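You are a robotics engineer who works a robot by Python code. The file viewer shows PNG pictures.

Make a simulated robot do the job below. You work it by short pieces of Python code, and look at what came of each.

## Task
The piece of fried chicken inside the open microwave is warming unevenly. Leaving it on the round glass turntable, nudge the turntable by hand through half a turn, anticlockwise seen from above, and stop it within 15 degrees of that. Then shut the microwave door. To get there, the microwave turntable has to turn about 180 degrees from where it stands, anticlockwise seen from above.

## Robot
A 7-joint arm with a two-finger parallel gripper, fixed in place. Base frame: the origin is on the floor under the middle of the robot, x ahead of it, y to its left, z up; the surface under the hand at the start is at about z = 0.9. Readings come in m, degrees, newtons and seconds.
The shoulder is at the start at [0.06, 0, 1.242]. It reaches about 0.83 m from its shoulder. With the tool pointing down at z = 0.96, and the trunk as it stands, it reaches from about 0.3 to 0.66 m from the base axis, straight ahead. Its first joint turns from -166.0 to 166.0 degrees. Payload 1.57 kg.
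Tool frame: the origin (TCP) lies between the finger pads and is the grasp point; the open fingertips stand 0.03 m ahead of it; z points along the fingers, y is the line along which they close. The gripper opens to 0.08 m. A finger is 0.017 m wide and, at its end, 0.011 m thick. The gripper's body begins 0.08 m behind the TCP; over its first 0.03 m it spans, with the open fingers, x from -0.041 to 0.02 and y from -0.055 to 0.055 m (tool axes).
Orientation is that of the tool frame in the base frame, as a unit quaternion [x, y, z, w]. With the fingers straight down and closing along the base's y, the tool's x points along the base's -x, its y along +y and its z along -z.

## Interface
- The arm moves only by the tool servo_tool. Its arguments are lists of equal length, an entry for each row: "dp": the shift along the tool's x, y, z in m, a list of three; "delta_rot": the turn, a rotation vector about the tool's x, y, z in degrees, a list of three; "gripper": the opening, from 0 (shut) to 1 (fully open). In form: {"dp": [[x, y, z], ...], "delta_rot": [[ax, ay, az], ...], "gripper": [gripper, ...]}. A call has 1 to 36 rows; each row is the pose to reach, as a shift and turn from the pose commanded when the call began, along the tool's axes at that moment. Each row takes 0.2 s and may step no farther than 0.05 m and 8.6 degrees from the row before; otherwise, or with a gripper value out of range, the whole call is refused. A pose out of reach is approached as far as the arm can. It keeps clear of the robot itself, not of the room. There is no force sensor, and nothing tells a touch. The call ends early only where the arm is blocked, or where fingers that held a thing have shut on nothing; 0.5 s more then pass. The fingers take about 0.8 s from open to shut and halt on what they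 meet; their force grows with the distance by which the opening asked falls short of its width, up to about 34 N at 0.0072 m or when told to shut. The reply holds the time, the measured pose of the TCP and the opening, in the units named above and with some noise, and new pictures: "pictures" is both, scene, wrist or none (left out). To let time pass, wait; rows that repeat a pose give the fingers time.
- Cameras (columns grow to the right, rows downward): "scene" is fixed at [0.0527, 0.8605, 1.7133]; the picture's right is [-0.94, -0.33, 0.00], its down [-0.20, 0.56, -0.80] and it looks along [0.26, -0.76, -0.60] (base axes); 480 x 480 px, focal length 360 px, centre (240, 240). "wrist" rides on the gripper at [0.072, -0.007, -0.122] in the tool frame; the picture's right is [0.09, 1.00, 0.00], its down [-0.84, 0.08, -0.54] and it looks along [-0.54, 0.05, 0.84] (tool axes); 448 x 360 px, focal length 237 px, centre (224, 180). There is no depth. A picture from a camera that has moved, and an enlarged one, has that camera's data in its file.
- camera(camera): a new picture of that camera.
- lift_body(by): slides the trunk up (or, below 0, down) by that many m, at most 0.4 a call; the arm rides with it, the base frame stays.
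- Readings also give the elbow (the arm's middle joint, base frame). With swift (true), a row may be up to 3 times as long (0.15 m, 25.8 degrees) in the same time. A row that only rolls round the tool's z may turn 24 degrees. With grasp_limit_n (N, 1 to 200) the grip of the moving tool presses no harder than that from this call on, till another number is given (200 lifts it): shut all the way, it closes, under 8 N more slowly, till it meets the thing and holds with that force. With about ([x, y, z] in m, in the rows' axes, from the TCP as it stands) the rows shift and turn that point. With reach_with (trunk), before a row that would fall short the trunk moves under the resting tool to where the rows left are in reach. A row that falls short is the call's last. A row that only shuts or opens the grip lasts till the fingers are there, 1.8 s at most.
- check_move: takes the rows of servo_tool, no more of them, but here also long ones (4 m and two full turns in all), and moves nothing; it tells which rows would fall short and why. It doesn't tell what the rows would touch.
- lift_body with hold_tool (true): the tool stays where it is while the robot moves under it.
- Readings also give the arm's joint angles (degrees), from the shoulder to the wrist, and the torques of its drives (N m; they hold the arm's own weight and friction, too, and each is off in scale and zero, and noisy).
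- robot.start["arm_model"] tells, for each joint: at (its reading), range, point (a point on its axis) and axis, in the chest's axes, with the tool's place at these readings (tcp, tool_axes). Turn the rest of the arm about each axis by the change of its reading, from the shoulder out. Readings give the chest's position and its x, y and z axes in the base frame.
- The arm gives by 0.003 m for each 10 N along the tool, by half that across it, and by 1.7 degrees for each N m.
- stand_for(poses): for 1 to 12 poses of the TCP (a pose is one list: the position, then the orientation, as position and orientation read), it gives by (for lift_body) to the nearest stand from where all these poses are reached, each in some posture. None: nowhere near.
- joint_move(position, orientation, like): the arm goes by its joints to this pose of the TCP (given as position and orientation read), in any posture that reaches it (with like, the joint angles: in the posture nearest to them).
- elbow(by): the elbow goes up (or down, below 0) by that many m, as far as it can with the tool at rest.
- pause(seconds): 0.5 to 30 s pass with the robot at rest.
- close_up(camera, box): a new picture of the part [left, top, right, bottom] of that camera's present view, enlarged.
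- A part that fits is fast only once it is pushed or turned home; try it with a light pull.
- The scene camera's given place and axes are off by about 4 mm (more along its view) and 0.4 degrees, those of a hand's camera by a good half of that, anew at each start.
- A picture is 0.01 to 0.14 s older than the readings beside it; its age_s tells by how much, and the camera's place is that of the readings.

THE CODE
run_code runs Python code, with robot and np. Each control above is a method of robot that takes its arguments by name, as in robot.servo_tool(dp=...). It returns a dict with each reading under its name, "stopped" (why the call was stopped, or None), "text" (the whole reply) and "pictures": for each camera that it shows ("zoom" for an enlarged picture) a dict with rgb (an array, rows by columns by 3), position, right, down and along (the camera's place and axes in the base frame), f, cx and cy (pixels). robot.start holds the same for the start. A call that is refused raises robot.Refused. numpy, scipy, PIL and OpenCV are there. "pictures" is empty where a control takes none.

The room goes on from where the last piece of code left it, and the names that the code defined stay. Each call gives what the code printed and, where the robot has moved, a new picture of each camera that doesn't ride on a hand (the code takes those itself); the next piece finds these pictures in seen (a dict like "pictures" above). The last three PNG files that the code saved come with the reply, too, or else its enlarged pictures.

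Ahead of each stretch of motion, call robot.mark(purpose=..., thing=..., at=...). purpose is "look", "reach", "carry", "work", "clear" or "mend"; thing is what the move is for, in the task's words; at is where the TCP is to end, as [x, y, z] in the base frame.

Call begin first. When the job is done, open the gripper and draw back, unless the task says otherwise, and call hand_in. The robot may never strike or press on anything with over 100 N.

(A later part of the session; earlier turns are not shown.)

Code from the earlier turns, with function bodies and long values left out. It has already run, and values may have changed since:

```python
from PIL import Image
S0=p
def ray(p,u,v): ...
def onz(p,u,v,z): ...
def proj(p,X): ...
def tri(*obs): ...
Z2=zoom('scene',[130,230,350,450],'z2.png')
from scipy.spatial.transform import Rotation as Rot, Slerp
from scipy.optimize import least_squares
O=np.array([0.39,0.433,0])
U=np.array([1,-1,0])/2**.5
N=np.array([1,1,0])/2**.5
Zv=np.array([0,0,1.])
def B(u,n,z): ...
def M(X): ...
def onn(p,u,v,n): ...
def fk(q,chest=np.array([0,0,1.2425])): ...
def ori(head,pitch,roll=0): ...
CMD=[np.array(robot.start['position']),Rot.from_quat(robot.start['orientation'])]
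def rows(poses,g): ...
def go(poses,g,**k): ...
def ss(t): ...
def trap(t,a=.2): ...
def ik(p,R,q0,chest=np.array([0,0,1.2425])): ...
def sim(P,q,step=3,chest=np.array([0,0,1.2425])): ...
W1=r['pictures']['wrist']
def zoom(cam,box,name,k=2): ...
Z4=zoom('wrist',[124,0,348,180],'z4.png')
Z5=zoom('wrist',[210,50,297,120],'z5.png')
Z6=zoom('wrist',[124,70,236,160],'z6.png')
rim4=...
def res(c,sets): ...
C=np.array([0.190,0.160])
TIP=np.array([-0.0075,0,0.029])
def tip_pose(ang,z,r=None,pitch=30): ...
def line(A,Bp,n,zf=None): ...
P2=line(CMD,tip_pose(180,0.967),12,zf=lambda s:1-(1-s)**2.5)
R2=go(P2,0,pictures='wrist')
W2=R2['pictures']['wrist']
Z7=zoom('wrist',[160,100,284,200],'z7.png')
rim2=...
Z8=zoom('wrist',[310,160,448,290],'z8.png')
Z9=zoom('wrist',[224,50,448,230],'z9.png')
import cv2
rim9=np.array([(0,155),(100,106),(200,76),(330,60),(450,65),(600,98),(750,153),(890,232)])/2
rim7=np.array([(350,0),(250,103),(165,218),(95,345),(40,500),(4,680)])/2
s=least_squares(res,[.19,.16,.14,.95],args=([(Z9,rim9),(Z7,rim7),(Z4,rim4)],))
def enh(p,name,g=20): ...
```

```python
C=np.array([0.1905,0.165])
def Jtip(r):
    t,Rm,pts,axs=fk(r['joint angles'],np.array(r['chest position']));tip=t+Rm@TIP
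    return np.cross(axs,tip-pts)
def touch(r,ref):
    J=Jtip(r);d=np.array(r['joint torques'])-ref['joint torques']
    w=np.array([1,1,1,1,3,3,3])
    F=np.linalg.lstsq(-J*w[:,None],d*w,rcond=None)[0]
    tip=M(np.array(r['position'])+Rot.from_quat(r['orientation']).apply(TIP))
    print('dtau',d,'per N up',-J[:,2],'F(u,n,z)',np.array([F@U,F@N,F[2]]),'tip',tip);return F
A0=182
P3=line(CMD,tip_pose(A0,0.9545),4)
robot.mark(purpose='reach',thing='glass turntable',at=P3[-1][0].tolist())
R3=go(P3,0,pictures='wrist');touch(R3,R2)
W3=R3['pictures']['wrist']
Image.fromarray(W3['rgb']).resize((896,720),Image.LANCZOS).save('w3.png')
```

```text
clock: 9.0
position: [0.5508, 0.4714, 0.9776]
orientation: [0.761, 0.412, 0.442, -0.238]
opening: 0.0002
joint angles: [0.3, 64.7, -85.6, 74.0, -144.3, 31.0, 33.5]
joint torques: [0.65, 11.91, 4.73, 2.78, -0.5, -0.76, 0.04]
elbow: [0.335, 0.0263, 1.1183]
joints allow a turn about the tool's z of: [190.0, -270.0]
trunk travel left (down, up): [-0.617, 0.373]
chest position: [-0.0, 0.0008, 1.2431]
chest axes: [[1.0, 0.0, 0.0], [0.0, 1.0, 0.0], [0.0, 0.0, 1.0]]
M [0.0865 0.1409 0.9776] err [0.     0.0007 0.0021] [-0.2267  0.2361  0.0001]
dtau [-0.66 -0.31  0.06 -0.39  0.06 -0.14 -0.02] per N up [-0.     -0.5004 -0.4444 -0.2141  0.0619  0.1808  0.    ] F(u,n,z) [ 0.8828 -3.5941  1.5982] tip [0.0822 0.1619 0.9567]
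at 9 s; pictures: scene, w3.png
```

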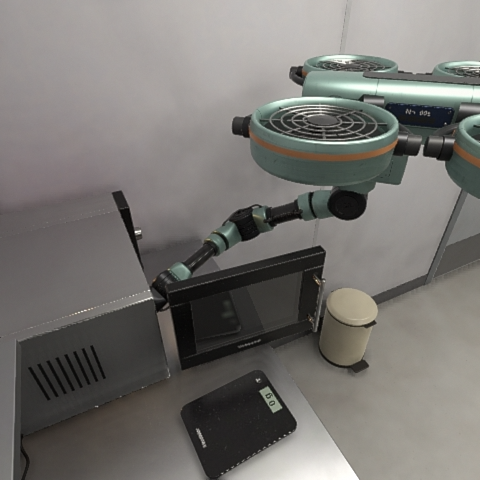

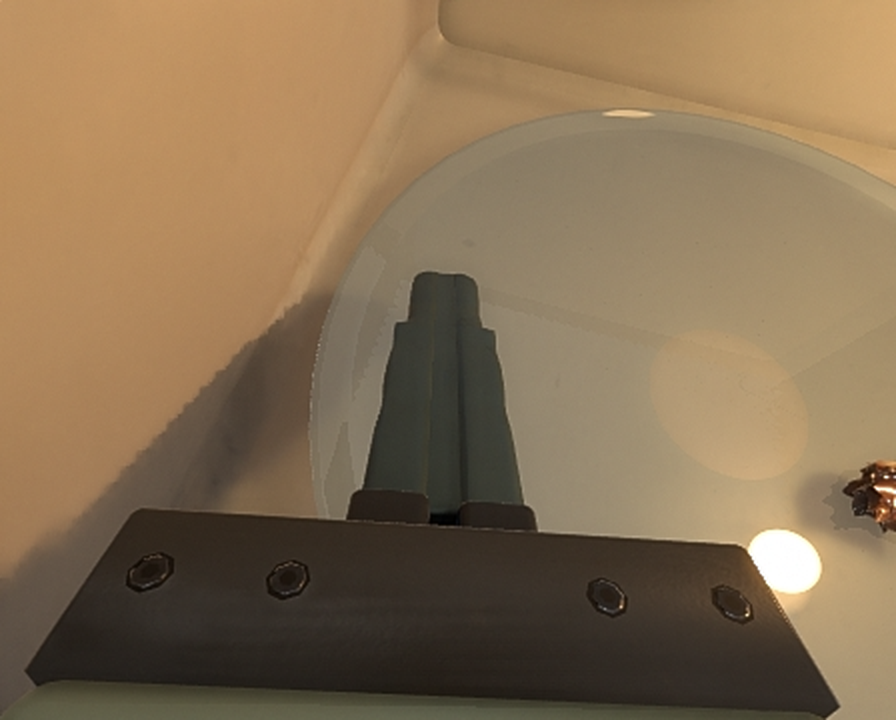

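```python
P4=[tip_pose(A0,0.9525)]
robot.mark(purpose='reach',thing='glass turntable',at=P4[-1][0].tolist())
R4=go(P4,0,pictures='wrist');touch(R4,R3)
```

```text
clock: 9.4
position: [0.5495, 0.4715, 0.9742]
orientation: [0.76, 0.411, 0.442, -0.239]
opening: 0.0002
joint angles: [0.3, 64.4, -85.6, 73.7, -144.4, 30.6, 33.4]
joint torques: [1.88, 11.11, 3.84, 2.74, -0.47, -0.33, -0.02]
elbow: [0.3298, 0.0327, 1.1166]
joints allow a turn about the tool's z of: [190.0, -270.0]
trunk travel left (down, up): [-0.617, 0.373]
chest position: [-0.0001, 0.0008, 1.2431]
chest axes: [[1.0, 0.0, 0.0001], [0.0, 1.0, 0.0], [-0.0001, 0.0, 1.0]]
M [0.0856 0.14   0.9742] err [-0.0013  0.0008  0.0007] [-0.1627  0.3614  0.0903]
dtau [ 1.23 -0.8  -0.89 -0.04  0.03  0.43 -0.06] per N up [-0.     -0.5008 -0.443  -0.2163  0.0608  0.1814 -0.    ] F(u,n,z) [-1.2546  4.2881 -0.0722] tip [0.0812 0.161  0.9533]
at 9 s; pictures: scene
```

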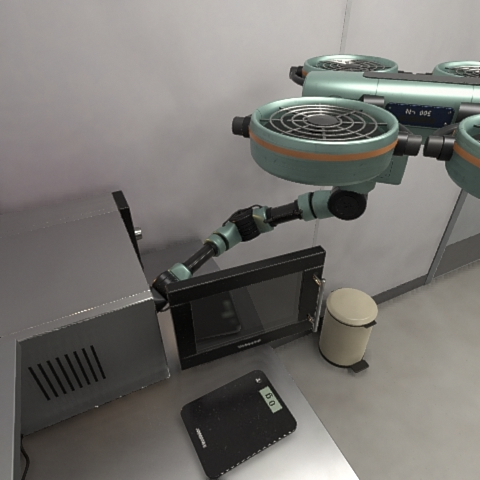

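```python
def arc(a0,a1,n,z0,z1): return [tip_pose(a0+(a1-a0)*trap(i/n),z0+(z1-z0)*min(1,i/1)) for i in range(1,n+1)]
P5=arc(A0,222,8,.9525,.9515)
robot.mark(purpose='work',thing='glass turntable',at=P5[-1][0].tolist())
R5=go(P5,0,pictures='wrist');touch(R5,R3)
W5=R5['pictures']['wrist']
Image.fromarray(W5['rgb']).resize((896,720),Image.LANCZOS).save('w5.png')
```

```text
clock: 11.3
position: [0.5206, 0.406, 0.974]
orientation: [0.769, 0.395, 0.447, -0.23]
opening: 0.0002
joint angles: [15.8, 58.9, -89.1, 94.0, -153.4, 39.3, 38.0]
joint torques: [1.25, 8.97, 3.81, 2.79, -0.38, -0.3, 0.0]
elbow: [0.3159, -0.0398, 1.0869]
joints allow a turn about the tool's z of: [180.0, -250.0]
trunk travel left (down, up): [-0.617, 0.373]
chest position: [-0.0003, -0.0011, 1.2418]
chest axes: [[1.0, 0.0, 0.0003], [0.0, 1.0, 0.0001], [-0.0003, -0.0001, 1.0]]
M [0.1114 0.0733 0.974 ] err [-0.0003  0.0026  0.0015] [ 0.4317  0.3545 -0.2072]
dtau [ 0.6  -2.94 -0.92  0.01  0.12  0.46 -0.04] per N up [-0.     -0.3418 -0.4584 -0.2622  0.0847  0.1708 -0.    ] F(u,n,z) [0.0835 2.2451 2.1869] tip [0.1079 0.0945 0.9531]
at 11 s; pictures: scene, w5.png
```

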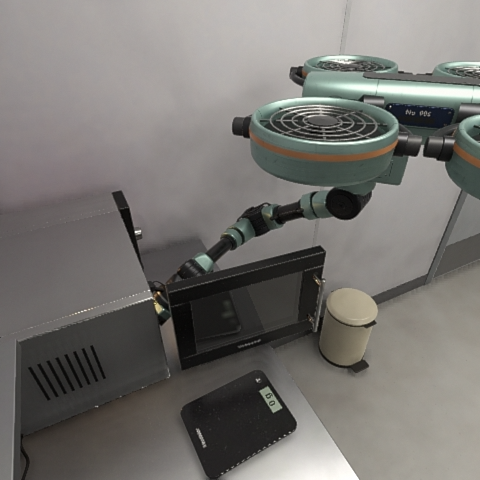

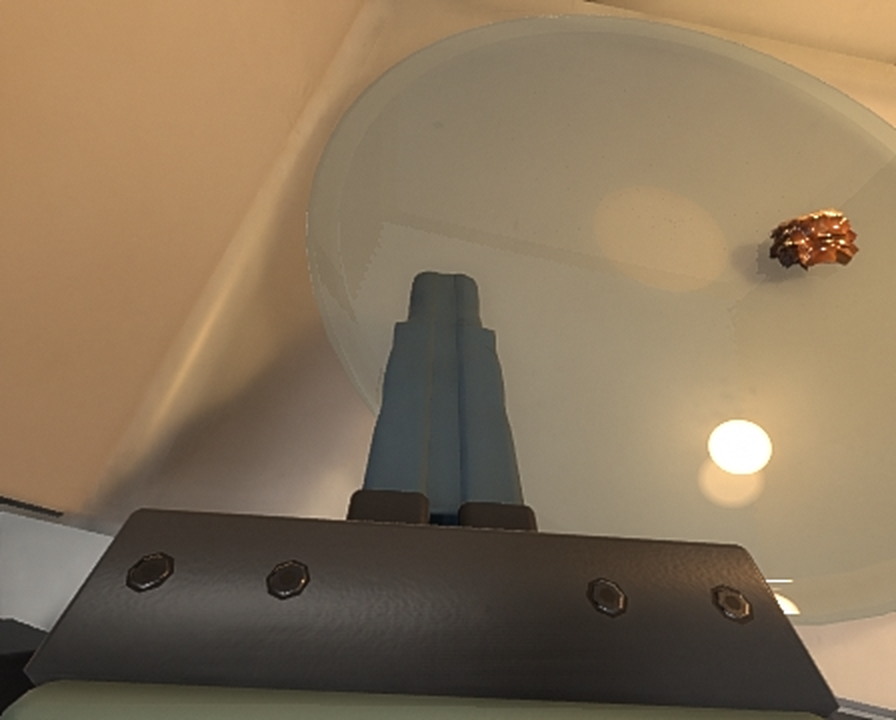

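```python
def chick(p,z=0.962,show=None):
    rgb=p['rgb'].astype(float);h,w=rgb.shape[:2]
    v,u=np.mgrid[:h,:w]+.5
    d=p['along']+p['right']*((u-p['cx'])/p['f'])[...,None]+p['down']*((v-p['cy'])/p['f'])[...,None]
    X=M(p['position']+d*((z-p['position'][2])/d[...,2])[...,None])
    rr=np.hypot(X[...,0]-C[0],X[...,1]-C[1])
    m=((rgb[...,0]>1.4*rgb[...,1])&(rr<.1)).astype(np.uint8)
    m=cv2.morphologyEx(m,cv2.MORPH_CLOSE,np.ones((5,5)))
    n,l,st,_=cv2.connectedComponentsWithStats(m);k=1+np.argmax(st[1:,4])
    hull=cv2.convexHull(cv2.findNonZero((l==k).astype(np.uint8)));mm=np.zeros_like(m);cv2.fillConvexPoly(mm,hull,1)
    c=X[mm>0].mean(0)
    return c[:2].round(4),round(float(np.hypot(*(c[:2]-C))),4),round(float(np.degrees(np.arctan2(c[1]-C[1],c[0]-C[0]))),1)
for z in (.958,.962,.966): print(z,chick(Z5,z),chick(W1,z),chick(W5,z))
```

```text
0.958 (array([0.24, 0.14]), 0.0555, -26.8) (array([0.2402, 0.1402]), 0.0555, -26.5) (array([0.2495, 0.1671]), 0.059, 2.0)
0.962 (array([0.2385, 0.1343]), 0.057, -32.6) (array([0.2387, 0.1346]), 0.057, -32.3) (array([0.2457, 0.1624]), 0.0552, -2.7)
0.966 (array([0.237 , 0.1287]), 0.059, -38.0) (array([0.2372, 0.1289]), 0.059, -37.7) (array([0.2419, 0.1577]), 0.0519, -8.1)
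at 11 s; pictures: none, as the robot has not moved
```

```python
P6=arc(222,372,26,.9515,.9508)
print(robot.check_move(**rows(P6,0))['text'])
robot.mark(purpose='work',thing='glass turntable',at=P6[-1][0].tolist())
R6=go(P6,0,pictures='wrist');touch(R6,R3)
W6=R6['pictures']['wrist']
Image.fromarray(W6['rgb']).resize((896,720),Image.LANCZOS).save('w6.png')
for z in (.958,.962,.966): print(z,chick(W1,z),chick(W6,z))
```

```text
every row is in reach
clock: 16.8
position: [0.714, 0.3459, 0.9751]
orientation: [0.829, 0.247, 0.482, -0.142]
opening: 0.0002
joint angles: [0.0, 66.7, -78.3, 51.0, -147.1, 28.6, 37.0]
joint torques: [1.33, 12.3, 2.56, 1.89, -0.26, 0.0, 0.01]
elbow: [0.3373, 0.0297, 1.1257]
joints allow a turn about the tool's z of: [170.0, -290.0]
trunk travel left (down, up): [-0.617, 0.373]
chest position: [0.0004, 0.0001, 1.2425]
chest axes: [[1.0, 0.0, 0.0005], [0.0, 1.0, 0.0002], [-0.0005, -0.0002, 1.0]]
M [0.2907 0.1675 0.9751] err [-0.0001  0.0015  0.0033] [-0.2221  0.3038 -0.0489]
dtau [ 0.68  0.39 -2.17 -0.89  0.24  0.76 -0.03] per N up [-0.     -0.672  -0.3282 -0.2069  0.0627  0.1728  0.    ] F(u,n,z) [ 0.3278  5.9325 -0.5289] tip [0.2952 0.1885 0.9542]
0.958 (array([0.2402, 0.1402]), 0.0555, -26.5) (array([0.1576, 0.1985]), 0.0469, 134.5)
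0.962 (array([0.2387, 0.1346]), 0.057, -32.3) (array([0.1609, 0.1957]), 0.0426, 134.0)
0.966 (array([0.2372, 0.1289]), 0.059, -37.7) (array([0.1641, 0.1928]), 0.0384, 133.5)
at 17 s; pictures: scene, w6.png
```

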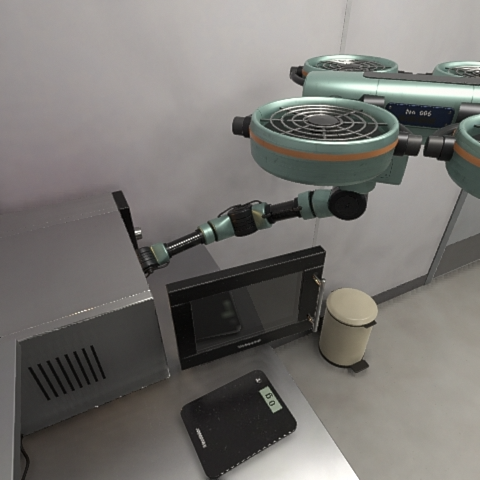

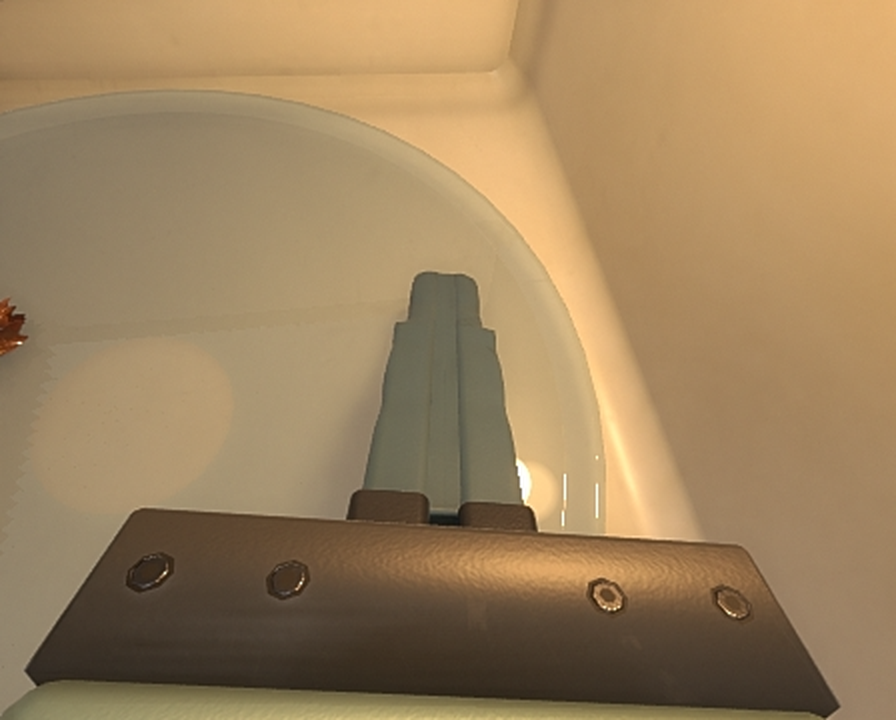

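```python
Z10=zoom('wrist',[0,135,75,195],'z10.png')
def top(p,z,rot,name=None,half=.09,n=720):
    g=(np.arange(n)+.5)/n*2*half-half;a,b=np.meshgrid(g,-g);c,s_=np.cos(np.radians(rot)),np.sin(np.radians(rot))
    X=O+U*(C[0]+c*a-s_*b)[...,None]+N*(C[1]+s_*a+c*b)[...,None]+Zv*z
    uv=proj(p,X).astype(np.float32)-.5
    return cv2.remap(np.ascontiguousarray(p['rgb']),uv[...,0],uv[...,1],cv2.INTER_CUBIC)
Image.fromarray(np.hstack([top(Z5,.958,0)[300:660,340:700],top(Z8,.958,0)[300:660,340:700],top(Z10,.958,180)[300:660,340:700]])).save('cmp.png')
```

```text
z10.png (448, 360) 1416.3 1338.0 269.6 [0.652  0.3124 1.0977]
at 17 s; pictures: z10.png, cmp.png
```

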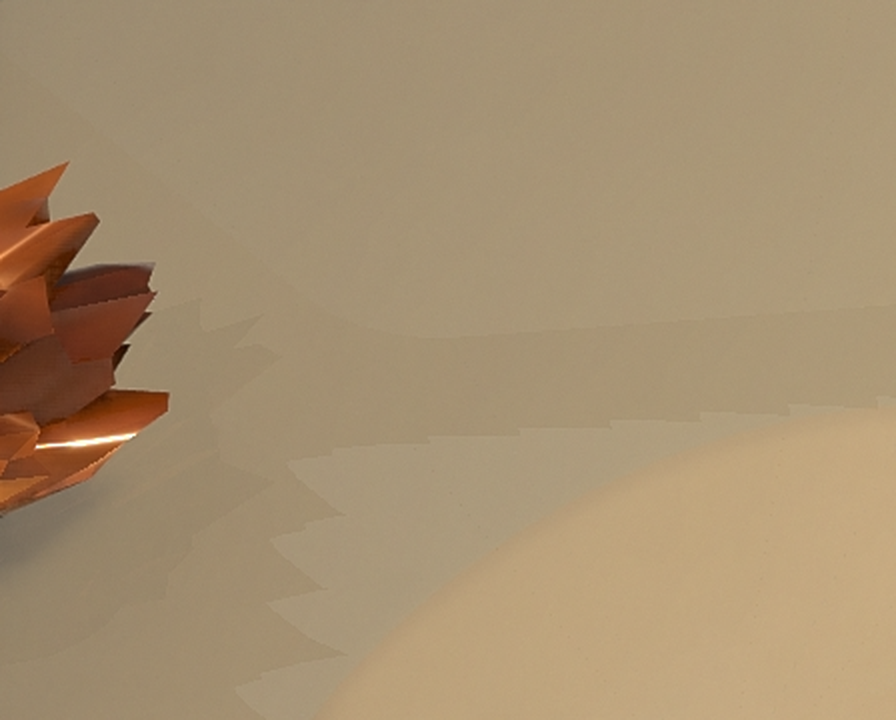

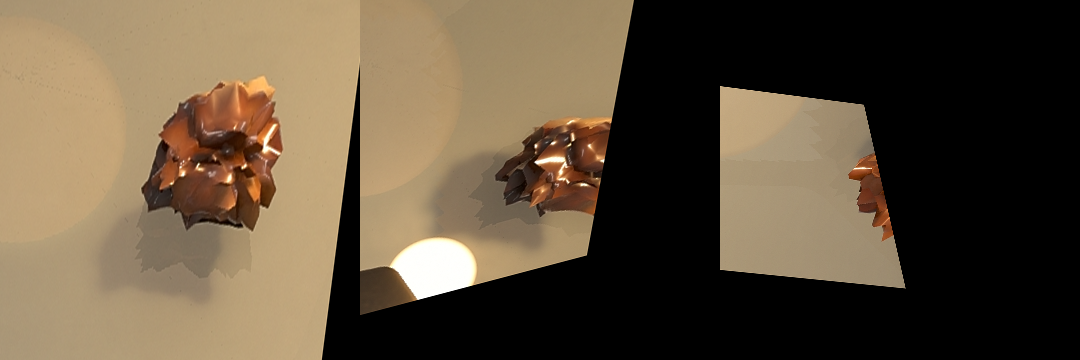

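```python
for nm,uv in dict(in_h=(79,119),out_h=(83,136),in_f=(415,34),out_f=(428,47)).items(): print(nm,M(onz(Z2,*uv,1.185)))
for z in (1.11,1.13,1.15): print('handle top',M(onz(Z2,423,107,z)))
for z in (.95,.97,.99): print('handle bot',M(onz(Z2,403,220,z)))
for z in (1.42,1.45,1.48,1.5): print('fans',onz(S0,322,120,z),onz(S0,350,65,z),np.linalg.norm(onz(S0,250,122,z)-onz(S0,397,124,z))/2)
H=np.array([0.0,-0.03])
def door_pt(th,r,off,z):
    t=np.radians(th);d=np.array([np.cos(t),-np.sin(t)]);nn=np.array([-np.sin(t),-np.cos(t)])
    return B(*(H+r*d+off*nn),z)
for r_ in (.14,.2,.26):
  for head,pitch in ((70,90),(70,70),(70,55),(60,40)):
    R=ori(head,pitch);p=door_pt(95,r_,.035,1.145)-R.apply([0,0,.03])
    q,e=ik(p,R,np.array([-10,100,-85,110,-90,80,-30.]));t,Rm,pts,_=fk(q)
    print(r_,head,pitch,q.round(),round(e,1),'el',M(pts[3]).round(2),'wr',pts[5].round(2),robot.stand_for(poses=[np.r_[p,R.as_quat()].tolist(),np.r_[p+[0,0,.07],R.as_quat()].tolist()])['text'])
```

```text
in_h [ 0.0239 -0.0358  1.185 ]
out_h [-0.     -0.0327  1.185 ]
in_f [-0.0061 -0.408   1.185 ]
out_f [-0.0311 -0.4069  1.185 ]
handle top [-0.0446 -0.4031  1.11  ]
handle top [-0.0611 -0.3877  1.13  ]
handle top [-0.0775 -0.3722  1.15  ]
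handle bot [-0.0669 -0.3843  0.95  ]
handle bot [-0.0793 -0.3726  0.97  ]
handle bot [-0.0917 -0.3608  0.99  ]
fans [ 0.1552 -0.0453  1.42  ] [ 0.1546 -0.7371  1.42  ] 0.17649478345940248
fans [0.1447 0.0473 1.45  ] [ 0.1441 -0.5736  1.45  ] 0.15844212916761224
fans [0.1343 0.14   1.48  ] [ 0.1337 -0.4102  1.48  ] 0.140389474875822
fans [0.1273 0.2017 1.5   ] [ 0.1268 -0.3013  1.5   ] 0.12835437201462854
0.14 70 90 [ -6. 119. -84. 103. -61.  89.  40.] 0.0 el [ 0.21 -0.32  1.39] wr [0.24 0.35 1.4 ] by: 0.1
0.14 70 70 [  7. 110. -72. 124. -79.  80.  52.] 0.0 el [ 0.27 -0.35  1.36] wr [0.21 0.27 1.38] by: 0.1
0.14 70 55 [ 10.  93. -65. 138. -99.  86.  59.] 0.0 el [ 0.3  -0.34  1.27] wr [0.19 0.21 1.35] by: 0.1
0.14 60 40 [  -6.   64.  -58.  147. -133.  115.   59.] 12.3 el [ 0.23 -0.31  1.12] wr [0.15 0.2  1.32] by: 0.3
0.2 70 90 [ -0. 124. -80. 115. -55.  84.  47.] 0.0 el [ 0.22 -0.34  1.41] wr [0.19 0.31 1.4 ] by: 0.1
0.2 70 70 [ 10. 113. -66. 134. -75.  79.  61.] 0.0 el [ 0.28 -0.36  1.37] wr [0.16 0.23 1.38] by: 0.1
0.2 70 55 [ 10.  95. -60. 147. -94.  89.  69.] 3.4 el [ 0.3  -0.35  1.28] wr [0.15 0.18 1.36] by: None
0.2 60 40 [ -10.   82.  -58.  147. -116.  115.   79.] 39.3 el [ 0.22 -0.28  1.21] wr [0.11 0.2  1.35] by: None
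0.26 70 90 [  3. 124. -72. 126. -53.  83.  56.] 0.0 el [ 0.24 -0.36  1.42] wr [0.15 0.27 1.4 ] by: 0.1
0.26 70 70 [ 13. 117. -58. 144. -69.  77.  70.] 0.0 el [ 0.28 -0.38  1.39] wr [0.12 0.19 1.38] by: None
0.26 70 55 [  3. 101. -53. 147. -83.  94.  77.] 24.5 el [ 0.27 -0.33  1.32] wr [0.11 0.17 1.38] by: None
0.26 60 40 [-19. 100. -58. 147. -97. 115. 102.] 56.0 el [ 0.18 -0.27  1.31] wr [0.04 0.19 1.37] by: None
at 17 s; pictures: scene
```

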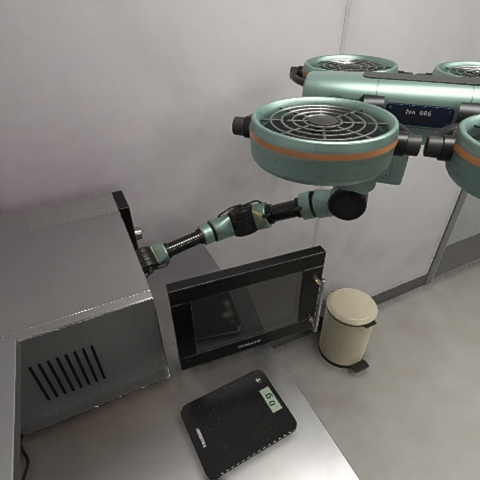

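```python
up=[tip_pose(372,.957),tip_pose(372,.965)]
END=(B(0.17,-0.07,1.045),ori(45,25))
P7=up+line(tip_pose(372,.968),END,12,zf=lambda s:s**3)
print(robot.check_move(**rows(P7,0))['text'])
robot.mark(purpose='clear',thing='glass turntable',at=P7[-1][0].tolist())
R7=go(P7,0,pictures='wrist')
W7=R7['pictures']['wrist']
Image.fromarray(W7['rgb']).resize((896,720),Image.LANCZOS).save('w7.png')
Z11=zoom('wrist',[180,35,267,105],'z11.png')
for z in (.958,.961,.964): print(z,chick(Z5,z),chick(Z11,z))
```

```text
every row is in reach
clock: 19.9
position: [0.4619, 0.2627, 1.0458]
orientation: [0.78, 0.321, 0.498, -0.202]
opening: 0.0002
joint angles: [48.9, 54.8, -97.9, 131.8, -162.4, 54.9, 42.7]
joint torques: [0.5, 6.28, 3.86, 3.47, -0.65, -0.59, 0.04]
elbow: [0.2407, -0.1622, 1.0648]
joints allow a turn about the tool's z of: [180.0, -220.0]
trunk travel left (down, up): [-0.617, 0.373]
chest position: [0.0008, 0.0003, 1.242]
chest axes: [[1.0, 0.0, 0.0001], [0.0, 1.0, 0.0], [-0.0001, 0.0, 1.0]]
M [ 0.1713 -0.0696  1.0458] err [ 0.0012 -0.0006  0.0008] [-0.5006  0.0045 -0.0571]
z11.png (448, 360) 1219.4 226.6 745.7 [0.3983 0.2109 1.1623]
0.958 (array([0.24, 0.14]), 0.0555, -26.8) (array([0.1444, 0.1993]), 0.0575, 143.3)
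0.961 (array([0.2389, 0.1357]), 0.0566, -31.2) (array([0.1446, 0.1942]), 0.0544, 147.5)
0.964 (array([0.2378, 0.1315]), 0.0579, -35.3) (array([0.1449, 0.189 ]), 0.0515, 152.2)
at 20 s; pictures: scene, w7.png, z11.png
```

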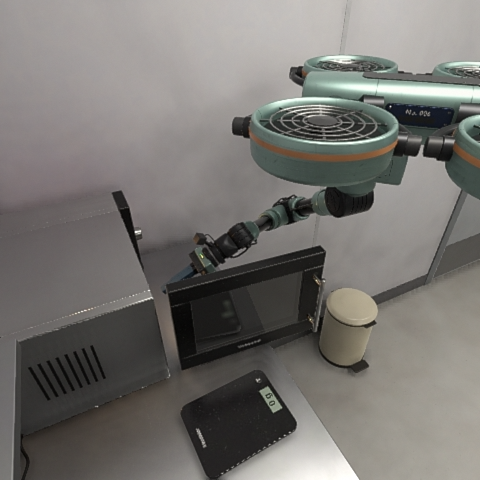

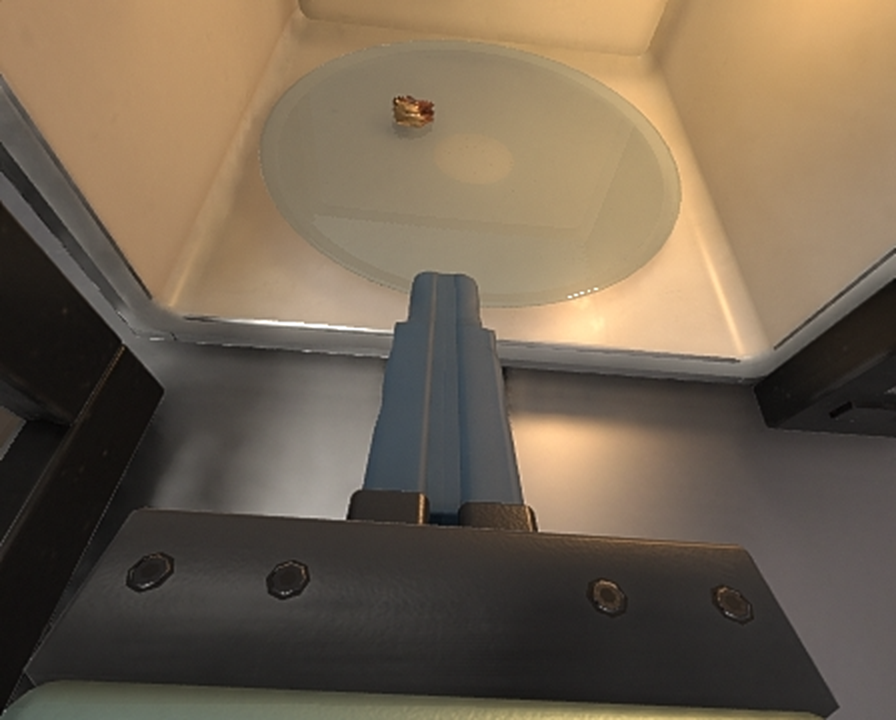

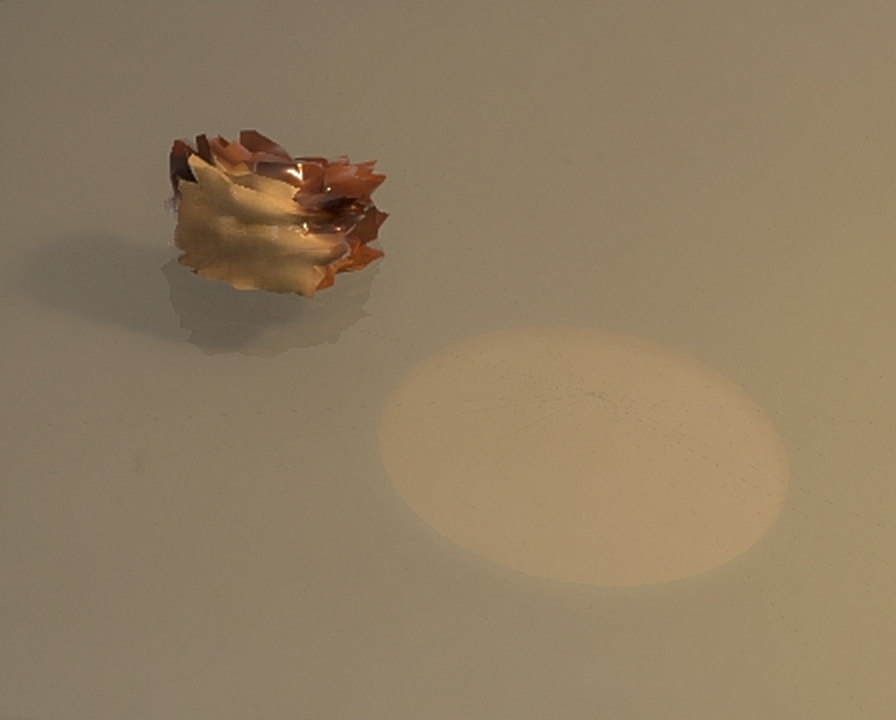

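```python
TC=np.array([0,0,.03])
def door_pose(th,r,off,z,pitch=78):
    R=ori(45,pitch);return (door_pt(th,r,off,z)-R.apply(TC),R)
def over_door(start,n=20):
    tip0=start[0]+start[1].apply(TC);tip1=door_pt(95,.24,.045,1.148);out=[]
    for i in range(1,n+1):
        t=i/n;s=trap(t/.8);R=ori(45,25+(82-25)*trap(t/.7))
        tip=tip0+(tip1-tip0)*s;tip[2]=tip0[2]+(tip1[2]-tip0[2])*ss((t-.66)/.34)
        out.append((tip-R.apply(TC),R))
    return out
st=(CMD[0]+[0,0,.2],CMD[1]);ch=np.array([0,0,1.4425])
P8=over_door(st)
q=sim(P8,R7['joint angles'],1,ch)
def sweep(n=28,thend=0,offend=.012):
    out=[]
    for i in range(1,n+1):
        t=i/n;s=trap(t,.25)
        out.append(door_pose(95+(thend-95)*s,.24+.04*s,.045+(offend-.045)*ss(t/.5),1.148,82-7*s))
    return out
q=sim(sweep(),q,3,ch)
```

```text
0 [  49.   55.  -98.  132. -161.   56.   43.] 0.0 el [ 0.32 -0.52  1.27] wr [ 0.17 -0.27  1.34] cam [ 0.16 -0.15  1.36] tip [ 0.17 -0.05  1.23]
1 [  47.   56.  -97.  134. -159.   61.   44.] 0.0 el [ 0.32 -0.52  1.27] wr [ 0.16 -0.28  1.35] cam [ 0.15 -0.15  1.37] tip [ 0.16 -0.05  1.23]
2 [  44.   58.  -94.  137. -155.   68.   45.] 0.0 el [ 0.33 -0.5   1.28] wr [ 0.14 -0.28  1.37] cam [ 0.14 -0.16  1.38] tip [ 0.14 -0.07  1.23]
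3 [  40.   60.  -92.  139. -151.   76.   48.] 0.0 el [ 0.33 -0.49  1.29] wr [ 0.13 -0.28  1.39] cam [ 0.12 -0.16  1.38] tip [ 0.13 -0.08  1.23]
4 [  35.   62.  -89.  141. -146.   84.   51.] 0.0 el [ 0.33 -0.46  1.3 ] wr [ 0.11 -0.29  1.41] cam [ 0.1  -0.16  1.39] tip [ 0.11 -0.1   1.23]
5 [  30.   63.  -85.  142. -140.   92.   55.] 0.0 el [ 0.32 -0.44  1.31] wr [ 0.09 -0.29  1.42] cam [ 0.08 -0.17  1.39] tip [ 0.09 -0.12  1.23]
6 [  24.   65.  -82.  142. -135.   98.   59.] 0.0 el [ 0.32 -0.41  1.32] wr [ 0.07 -0.29  1.44] cam [ 0.06 -0.17  1.4 ] tip [ 0.07 -0.14  1.23]
7 [  18.   66.  -79.  142. -129.  104.   64.] 0.0 el [ 0.31 -0.39  1.32] wr [ 0.05 -0.29  1.45] cam [ 0.05 -0.17  1.4 ] tip [ 0.05 -0.15  1.23]
8 [  13.   67.  -76.  141. -123.  109.   68.] 0.0 el [ 0.29 -0.37  1.33] wr [ 0.03 -0.28  1.46] cam [ 0.03 -0.17  1.4 ] tip [ 0.03 -0.17  1.23]
9 [   7.   67.  -74.  139. -117.  113.   73.] 0.0 el [ 0.28 -0.35  1.33] wr [ 0.02 -0.28  1.47] cam [ 0.01 -0.18  1.4 ] tip [ 0.02 -0.19  1.23]
10 [   2.   68.  -73.  137. -111.  115.   78.] 0.0 el [ 0.26 -0.33  1.34] wr [-0.   -0.28  1.48] cam [-0.01 -0.18  1.4 ] tip [-0.   -0.21  1.23]
11 [  -2.   71.  -72.  135. -105.  115.   83.] 0.0 el [ 0.25 -0.31  1.35] wr [-0.02 -0.28  1.48] cam [-0.03 -0.18  1.4 ] tip [-0.02 -0.22  1.23]
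12 [  -6.   72.  -72.  135. -101.  115.   88.] 0.0 el [ 0.23 -0.3   1.36] wr [-0.04 -0.28  1.48] cam [-0.05 -0.19  1.39] tip [-0.04 -0.24  1.23]
13 [  -8.   72.  -73.  136. -100.  115.   92.] 0.0 el [ 0.22 -0.29  1.36] wr [-0.05 -0.29  1.48] cam [-0.06 -0.2   1.39] tip [-0.05 -0.25  1.23]
14 [ -10.   71.  -76.  137. -102.  114.   95.] 0.0 el [ 0.21 -0.29  1.35] wr [-0.06 -0.3   1.47] cam [-0.07 -0.21  1.38] tip [-0.06 -0.26  1.22]
15 [  -9.   70.  -79.  137. -105.  113.   94.] 0.0 el [ 0.21 -0.29  1.34] wr [-0.07 -0.3   1.45] cam [-0.07 -0.22  1.36] tip [-0.07 -0.27  1.2 ]
16 [  -8.   68.  -83.  137. -109.  111.   93.] 0.0 el [ 0.22 -0.3   1.34] wr [-0.07 -0.3   1.44] cam [-0.07 -0.22  1.34] tip [-0.07 -0.27  1.18]
17 [  -6.   67.  -86.  137. -112.  109.   92.] 0.0 el [ 0.22 -0.3   1.33] wr [-0.07 -0.3   1.42] cam [-0.07 -0.22  1.33] tip [-0.07 -0.27  1.17]
18 [  -6.   66.  -89.  136. -114.  108.   92.] 0.0 el [ 0.22 -0.31  1.32] wr [-0.07 -0.3   1.41] cam [-0.07 -0.22  1.31] tip [-0.07 -0.27  1.15]
19 [  -5.   66.  -90.  136. -115.  107.   91.] 0.0 el [ 0.22 -0.31  1.32] wr [-0.07 -0.3   1.4 ] cam [-0.07 -0.22  1.31] tip [-0.07 -0.27  1.15]
2 [  -1.   66.  -91.  139. -116.  107.   90.] 0.0 el [ 0.24 -0.32  1.32] wr [-0.05 -0.31  1.4 ] cam [-0.06 -0.22  1.31] tip [-0.05 -0.27  1.15]
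5 [  11.   67.  -94.  145. -116.  106.   84.] 0.0 el [ 0.29 -0.36  1.32] wr [-0.   -0.32  1.4 ] cam [-0.01 -0.23  1.31] tip [-0.   -0.28  1.15]
8 [  29.   69.  -96.  147. -116.  101.   70.] 0.5 el [ 0.33 -0.43  1.33] wr [ 0.06 -0.32  1.4 ] cam [ 0.06 -0.23  1.31] tip [ 0.06 -0.27  1.15]
11 [  42.   72.  -95.  142. -114.   95.   54.] 0.0 el [ 0.35 -0.49  1.35] wr [ 0.13 -0.3   1.4 ] cam [ 0.12 -0.21  1.31] tip [ 0.13 -0.25  1.15]
14 [  45.   73.  -92.  133. -112.   91.   41.] 0.0 el [ 0.36 -0.51  1.35] wr [ 0.18 -0.27  1.4 ] cam [ 0.18 -0.18  1.31] tip [ 0.18 -0.22  1.15]
17 [  43.   74.  -90.  121. -110.   87.   32.] 0.0 el [ 0.36 -0.5   1.36] wr [ 0.23 -0.23  1.4 ] cam [ 0.22 -0.14  1.31] tip [ 0.23 -0.17  1.15]
20 [  36.   75.  -87.  106. -109.   84.   24.] 0.0 el [ 0.35 -0.46  1.37] wr [ 0.26 -0.18  1.4 ] cam [ 0.25 -0.08  1.31] tip [ 0.26 -0.12  1.15]
23 [  28.   76.  -85.   93. -108.   82.   19.] 0.0 el [ 0.34 -0.42  1.37] wr [ 0.28 -0.13  1.39] cam [ 0.27 -0.04  1.31] tip [ 0.28 -0.07  1.15]
26 [  24.   77.  -84.   86. -108.   81.   16.] 0.0 el [ 0.33 -0.41  1.38] wr [ 0.28 -0.11  1.39] cam [ 0.27 -0.01  1.31] tip [ 0.28 -0.04  1.15]
27 [  23.   77.  -84.   86. -108.   80.   16.] 0.0 el [ 0.33 -0.4   1.38] wr [ 0.28 -0.11  1.39] cam [ 0.27 -0.01  1.31] tip [ 0.28 -0.04  1.15]
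at 20 s; pictures: none, as the robot has not moved
```

```python
R0_=.19
def over_door(start,n=18):
    tip0=start[0]+start[1].apply(TC);tip1=door_pt(95,R0_,.042,1.148);out=[]
    for i in range(1,n+1):
        t=i/n;s=trap(t/.8);R=ori(45,25+(82-25)*trap(t/.75))
        tip=tip0+(tip1-tip0)*s;tip[2]=tip0[2]+(1.222-tip0[2])*ss(t/.35)+(tip1[2]-1.222)*ss((t-.64)/.36)
        out.append((tip-R.apply(TC),R))
    return out
LIFT=.16
st=(CMD[0]+[0,0,LIFT],CMD[1]);ch=np.array([0,0,1.2425+LIFT])
P8=over_door(st)
q=sim(P8,R7['joint angles'],1,ch)
def sweep(n=28,thend=0,offend=.012):
    out=[]
    for i in range(1,n+1):
        t=i/n;s=trap(t,.25)
        out.append(door_pose(95+(thend-95)*s,R0_+(.27-R0_)*s,.042+(offend-.042)*ss(t/.5),1.148,82-7*s))
    return out
q=sim(sweep(),q,3,ch)
print(robot.stand_for(poses=[np.r_[p,R.as_quat()].tolist() for p,R in P8[1::2]+sweep()[4::10]])['text'])
```

```text
0 [  48.   55.  -97.  132. -161.   56.   43.] 0.0 el [ 0.32 -0.52  1.23] wr [ 0.17 -0.27  1.31] cam [ 0.16 -0.15  1.33] tip [ 0.17 -0.05  1.19]
1 [  46.   57.  -95.  135. -158.   62.   44.] 0.0 el [ 0.32 -0.51  1.24] wr [ 0.16 -0.28  1.32] cam [ 0.15 -0.15  1.34] tip [ 0.16 -0.05  1.2 ]
2 [  41.   60.  -91.  137. -153.   71.   47.] 0.0 el [ 0.33 -0.49  1.25] wr [ 0.14 -0.28  1.35] cam [ 0.13 -0.15  1.35] tip [ 0.14 -0.07  1.21]
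3 [  35.   63.  -87.  139. -146.   80.   50.] 0.0 el [ 0.33 -0.47  1.27] wr [ 0.12 -0.28  1.37] cam [ 0.11 -0.15  1.36] tip [ 0.12 -0.08  1.21]
4 [  29.   66.  -82.  140. -140.   88.   54.] 0.0 el [ 0.33 -0.44  1.28] wr [ 0.1  -0.28  1.4 ] cam [ 0.09 -0.15  1.38] tip [ 0.1  -0.1   1.22]
5 [  23.   68.  -78.  140. -133.   95.   58.] 0.0 el [ 0.32 -0.41  1.3 ] wr [ 0.08 -0.28  1.42] cam [ 0.07 -0.16  1.38] tip [ 0.08 -0.11  1.22]
6 [  18.   70.  -75.  139. -127.  101.   62.] 0.0 el [ 0.31 -0.38  1.31] wr [ 0.06 -0.27  1.43] cam [ 0.05 -0.15  1.39] tip [ 0.06 -0.13  1.22]
7 [  12.   72.  -73.  137. -121.  105.   66.] 0.0 el [ 0.3  -0.36  1.32] wr [ 0.04 -0.27  1.44] cam [ 0.03 -0.15  1.39] tip [ 0.04 -0.14  1.22]
8 [   7.   73.  -71.  135. -115.  109.   71.] 0.0 el [ 0.28 -0.34  1.32] wr [ 0.02 -0.26  1.45] cam [ 0.01 -0.15  1.39] tip [ 0.02 -0.16  1.22]
9 [   1.   74.  -69.  132. -109.  112.   75.] 0.0 el [ 0.26 -0.32  1.33] wr [ 0.   -0.26  1.46] cam [-0.01 -0.15  1.39] tip [ 0.   -0.17  1.22]
10 [  -4.   75.  -68.  129. -104.  114.   78.] 0.0 el [ 0.25 -0.3   1.33] wr [-0.02 -0.25  1.47] cam [-0.03 -0.15  1.39] tip [-0.02 -0.19  1.22]
11 [  -8.   76.  -68.  127. -100.  115.   82.] 0.0 el [ 0.23 -0.29  1.34] wr [-0.04 -0.25  1.47] cam [-0.05 -0.16  1.38] tip [-0.04 -0.2   1.22]
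12 [-10.  75. -69. 127. -99. 115.  85.] 0.0 el [ 0.22 -0.28  1.34] wr [-0.05 -0.25  1.46] cam [-0.06 -0.16  1.37] tip [-0.05 -0.21  1.21]
13 [ -10.   74.  -71.  127. -101.  114.   86.] 0.0 el [ 0.22 -0.28  1.33] wr [-0.06 -0.25  1.45] cam [-0.06 -0.17  1.36] tip [-0.06 -0.22  1.2 ]
14 [  -9.   72.  -74.  128. -104.  113.   85.] 0.0 el [ 0.22 -0.29  1.32] wr [-0.06 -0.25  1.43] cam [-0.07 -0.17  1.34] tip [-0.06 -0.22  1.18]
15 [  -8.   71.  -77.  128. -107.  111.   84.] 0.0 el [ 0.22 -0.29  1.31] wr [-0.06 -0.25  1.42] cam [-0.07 -0.17  1.33] tip [-0.06 -0.22  1.16]
16 [  -7.   70.  -79.  128. -109.  110.   84.] 0.0 el [ 0.22 -0.3   1.3 ] wr [-0.06 -0.25  1.41] cam [-0.07 -0.17  1.31] tip [-0.06 -0.22  1.15]
17 [  -7.   69.  -80.  128. -109.  110.   84.] 0.0 el [ 0.22 -0.3   1.3 ] wr [-0.06 -0.25  1.4 ] cam [-0.07 -0.17  1.31] tip [-0.06 -0.22  1.15]
2 [  -4.   69.  -80.  131. -109.  110.   83.] 0.0 el [ 0.23 -0.31  1.3 ] wr [-0.05 -0.26  1.4 ] cam [-0.05 -0.17  1.31] tip [-0.05 -0.22  1.15]
5 [   5.   68.  -81.  136. -109.  110.   79.] 0.0 el [ 0.27 -0.34  1.3 ] wr [-0.01 -0.27  1.4 ] cam [-0.01 -0.18  1.31] tip [-0.01 -0.23  1.15]
8 [  19.   68.  -82.  140. -109.  108.   69.] 0.0 el [ 0.31 -0.39  1.29] wr [ 0.05 -0.28  1.4 ] cam [ 0.05 -0.19  1.31] tip [ 0.05 -0.24  1.15]
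11 [  31.   68.  -82.  138. -109.  105.   56.] 0.0 el [ 0.34 -0.44  1.29] wr [ 0.11 -0.27  1.4 ] cam [ 0.1  -0.18  1.31] tip [ 0.11 -0.22  1.15]
14 [  36.   69.  -81.  131. -110.  102.   44.] 0.0 el [ 0.35 -0.47  1.3 ] wr [ 0.16 -0.25  1.4 ] cam [ 0.16 -0.16  1.31] tip [ 0.16 -0.2   1.15]
17 [  36.   70.  -79.  121. -110.   98.   34.] 0.0 el [ 0.35 -0.47  1.31] wr [ 0.21 -0.22  1.4 ] cam [ 0.2  -0.12  1.31] tip [ 0.21 -0.16  1.15]
20 [  32.   72.  -77.  107. -110.   94.   25.] 0.0 el [ 0.35 -0.44  1.32] wr [ 0.24 -0.17  1.4 ] cam [ 0.24 -0.08  1.31] tip [ 0.24 -0.11  1.15]
23 [  25.   74.  -76.   95. -110.   91.   19.] 0.0 el [ 0.34 -0.41  1.33] wr [ 0.26 -0.13  1.39] cam [ 0.26 -0.03  1.31] tip [ 0.26 -0.07  1.15]
26 [  22.   75.  -75.   88. -110.   89.   17.] 0.0 el [ 0.33 -0.4   1.33] wr [ 0.27 -0.11  1.39] cam [ 0.26 -0.01  1.31] tip [ 0.27 -0.04  1.15]
27 [  22.   75.  -75.   88. -110.   89.   17.] 0.0 el [ 0.33 -0.4   1.33] wr [ 0.27 -0.11  1.39] cam [ 0.26 -0.01  1.31] tip [ 0.27 -0.04  1.15]
by: 0.1
at 20 s; pictures: scene
```

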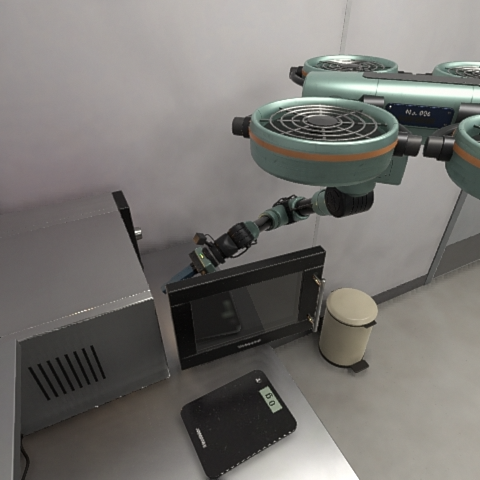

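```python
LIFT=.14
robot.mark(purpose='reach',thing='microwave door',at=P8[-1][0].tolist())
r=robot.lift_body(by=LIFT);print(r['text'])
CMD[0]=CMD[0]+[0,0,LIFT];print(np.array(r['position'])-CMD[0])
P8=over_door(CMD)
ck=robot.check_move(**rows(P8+sweep()[1::2],0));print(ck['text'])
if 'every row is in reach' in ck['text'] and np.linalg.norm(np.array(r['position'])-CMD[0])<.005:
    R8=go(P8,0,pictures='wrist')
    W8=R8['pictures']['wrist']
    Image.fromarray(W8['rgb']).resize((896,720),Image.LANCZOS).save('w8.png')
    Zs=zoom('scene',[130,160,350,380],'zs.png')
```

```text
clock: 22.1
position: [0.4607, 0.2626, 1.1854]
orientation: [0.778, 0.325, 0.497, -0.205]
opening: 0.0002
joint angles: [49.1, 55.1, -98.0, 131.6, -161.7, 54.1, 42.4]
joint torques: [0.51, 6.46, 4.09, 4.17, -0.65, -0.53, 0.05]
elbow: [0.2434, -0.1654, 1.2037]
trunk travel left (down, up): [-0.757, 0.233]
chest position: [0.0004, -0.0004, 1.3797]
chest axes: [[1.0, 0.0, -0.0001], [0.0, 1.0, 0.0], [0.0001, 0.0, 1.0]]
[-0.     -0.0007  0.0004]
every row is in reach
clock: 26.2
position: [0.1947, 0.3198, 1.1769]
orientation: [0.922, 0.381, 0.066, -0.028]
opening: 0.0002
joint angles: [-5.2, 90.2, -86.7, 128.2, -96.1, 92.3, 88.2]
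joint torques: [1.35, 7.85, 4.11, 0.43, -0.46, 0.01, 0.0]
elbow: [0.3558, 0.06, 1.3812]
joints allow a turn about the tool's z of: [90.0, -260.0]
trunk travel left (down, up): [-0.757, 0.233]
chest position: [-0.0004, -0.0001, 1.3826]
chest axes: [[1.0, 0.0, 0.0], [0.0, 1.0, 0.0], [0.0, 0.0, 1.0]]
M [-0.0581 -0.2181  1.1769] err [ 0.0014  0.0009 -0.0008] [0.0632 0.2207 0.1004]
zs.png (480, 480) 785.8 240.0 174.5 [0.0527 0.8605 1.7133]
at 26 s; pictures: scene, w8.png, zs.png
```

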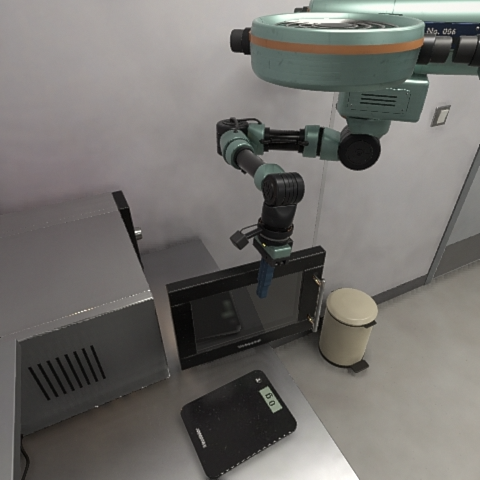

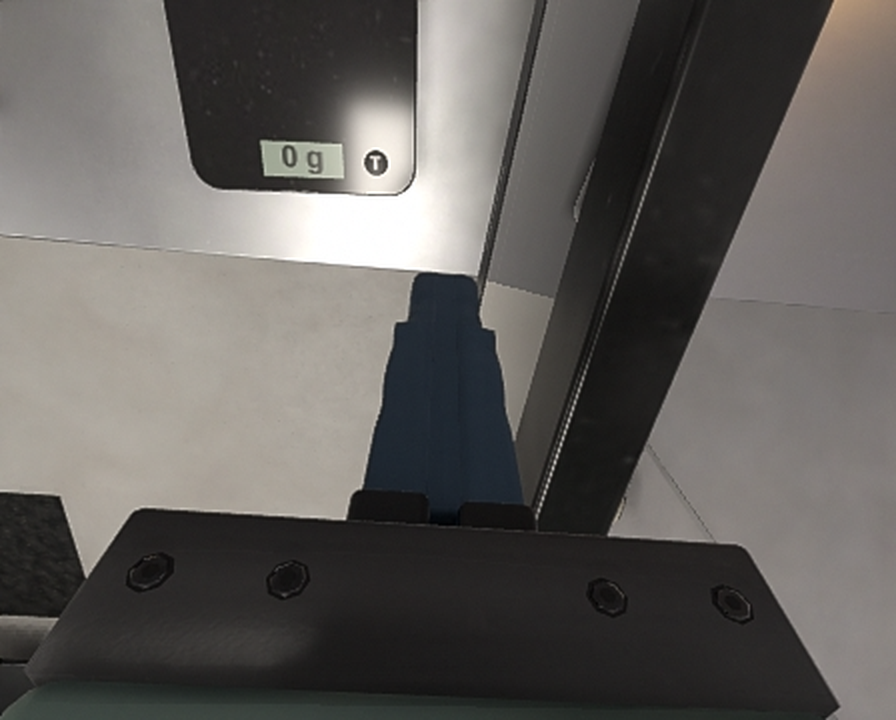

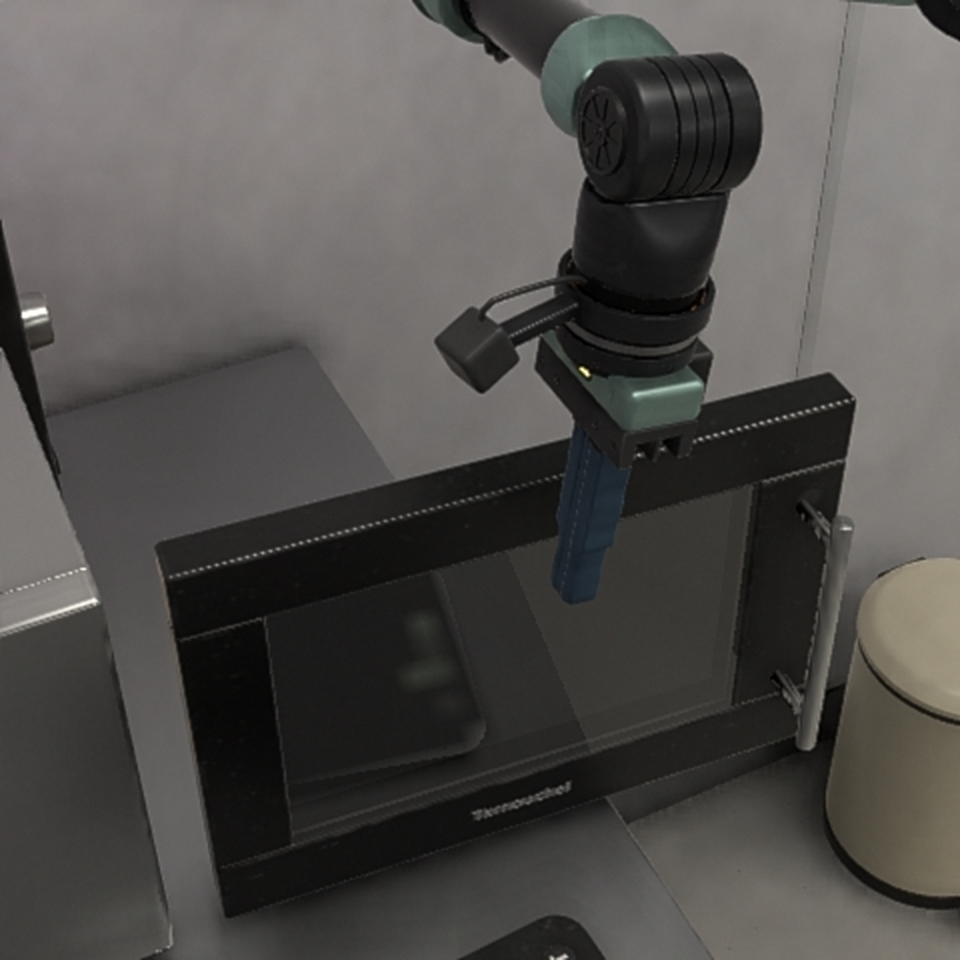

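```python
P9=sweep(28,0,.011)
ck=robot.check_move(**rows(P9,0));print(ck['text'])
assert 'every row is in reach' in ck['text']
robot.mark(purpose='work',thing='microwave door',at=P9[-1][0].tolist())
R9=go(P9,0,pictures='wrist')
W9=R9['pictures']['wrist']
Image.fromarray(W9['rgb']).resize((896,720),Image.LANCZOS).save('w9.png')
Zs=zoom('scene',[80,170,200,290],'zs.png')
```

```text
every row is in reach
clock: 32.1
position: [0.5475, 0.207, 1.1766]
orientation: [0.916, 0.38, 0.119, -0.048]
opening: 0.0002
joint angles: [22.9, 87.4, -85.2, 87.0, -97.7, 80.7, 19.0]
joint torques: [0.72, 11.8, 4.94, 0.53, -0.39, -0.22, 0.05]
elbow: [0.3459, -0.09, 1.3703]
joints allow a turn about the tool's z of: [170.0, -190.0]
trunk travel left (down, up): [-0.757, 0.233]
chest position: [-0.0003, -0.0002, 1.3825]
chest axes: [[1.0, 0.0, 0.0], [0.0, 1.0, 0.0001], [0.0, -0.0001, 1.0]]
M [ 0.2712 -0.0484  1.1766] err [ 0.0011 -0.0006 -0.0004] [-0.1275 -0.2555 -0.0788]
zs.png (480, 480) 1440.6 640.0 280.0 [0.0527 0.8605 1.7133]
at 32 s; pictures: scene, w9.png, zs.png
```

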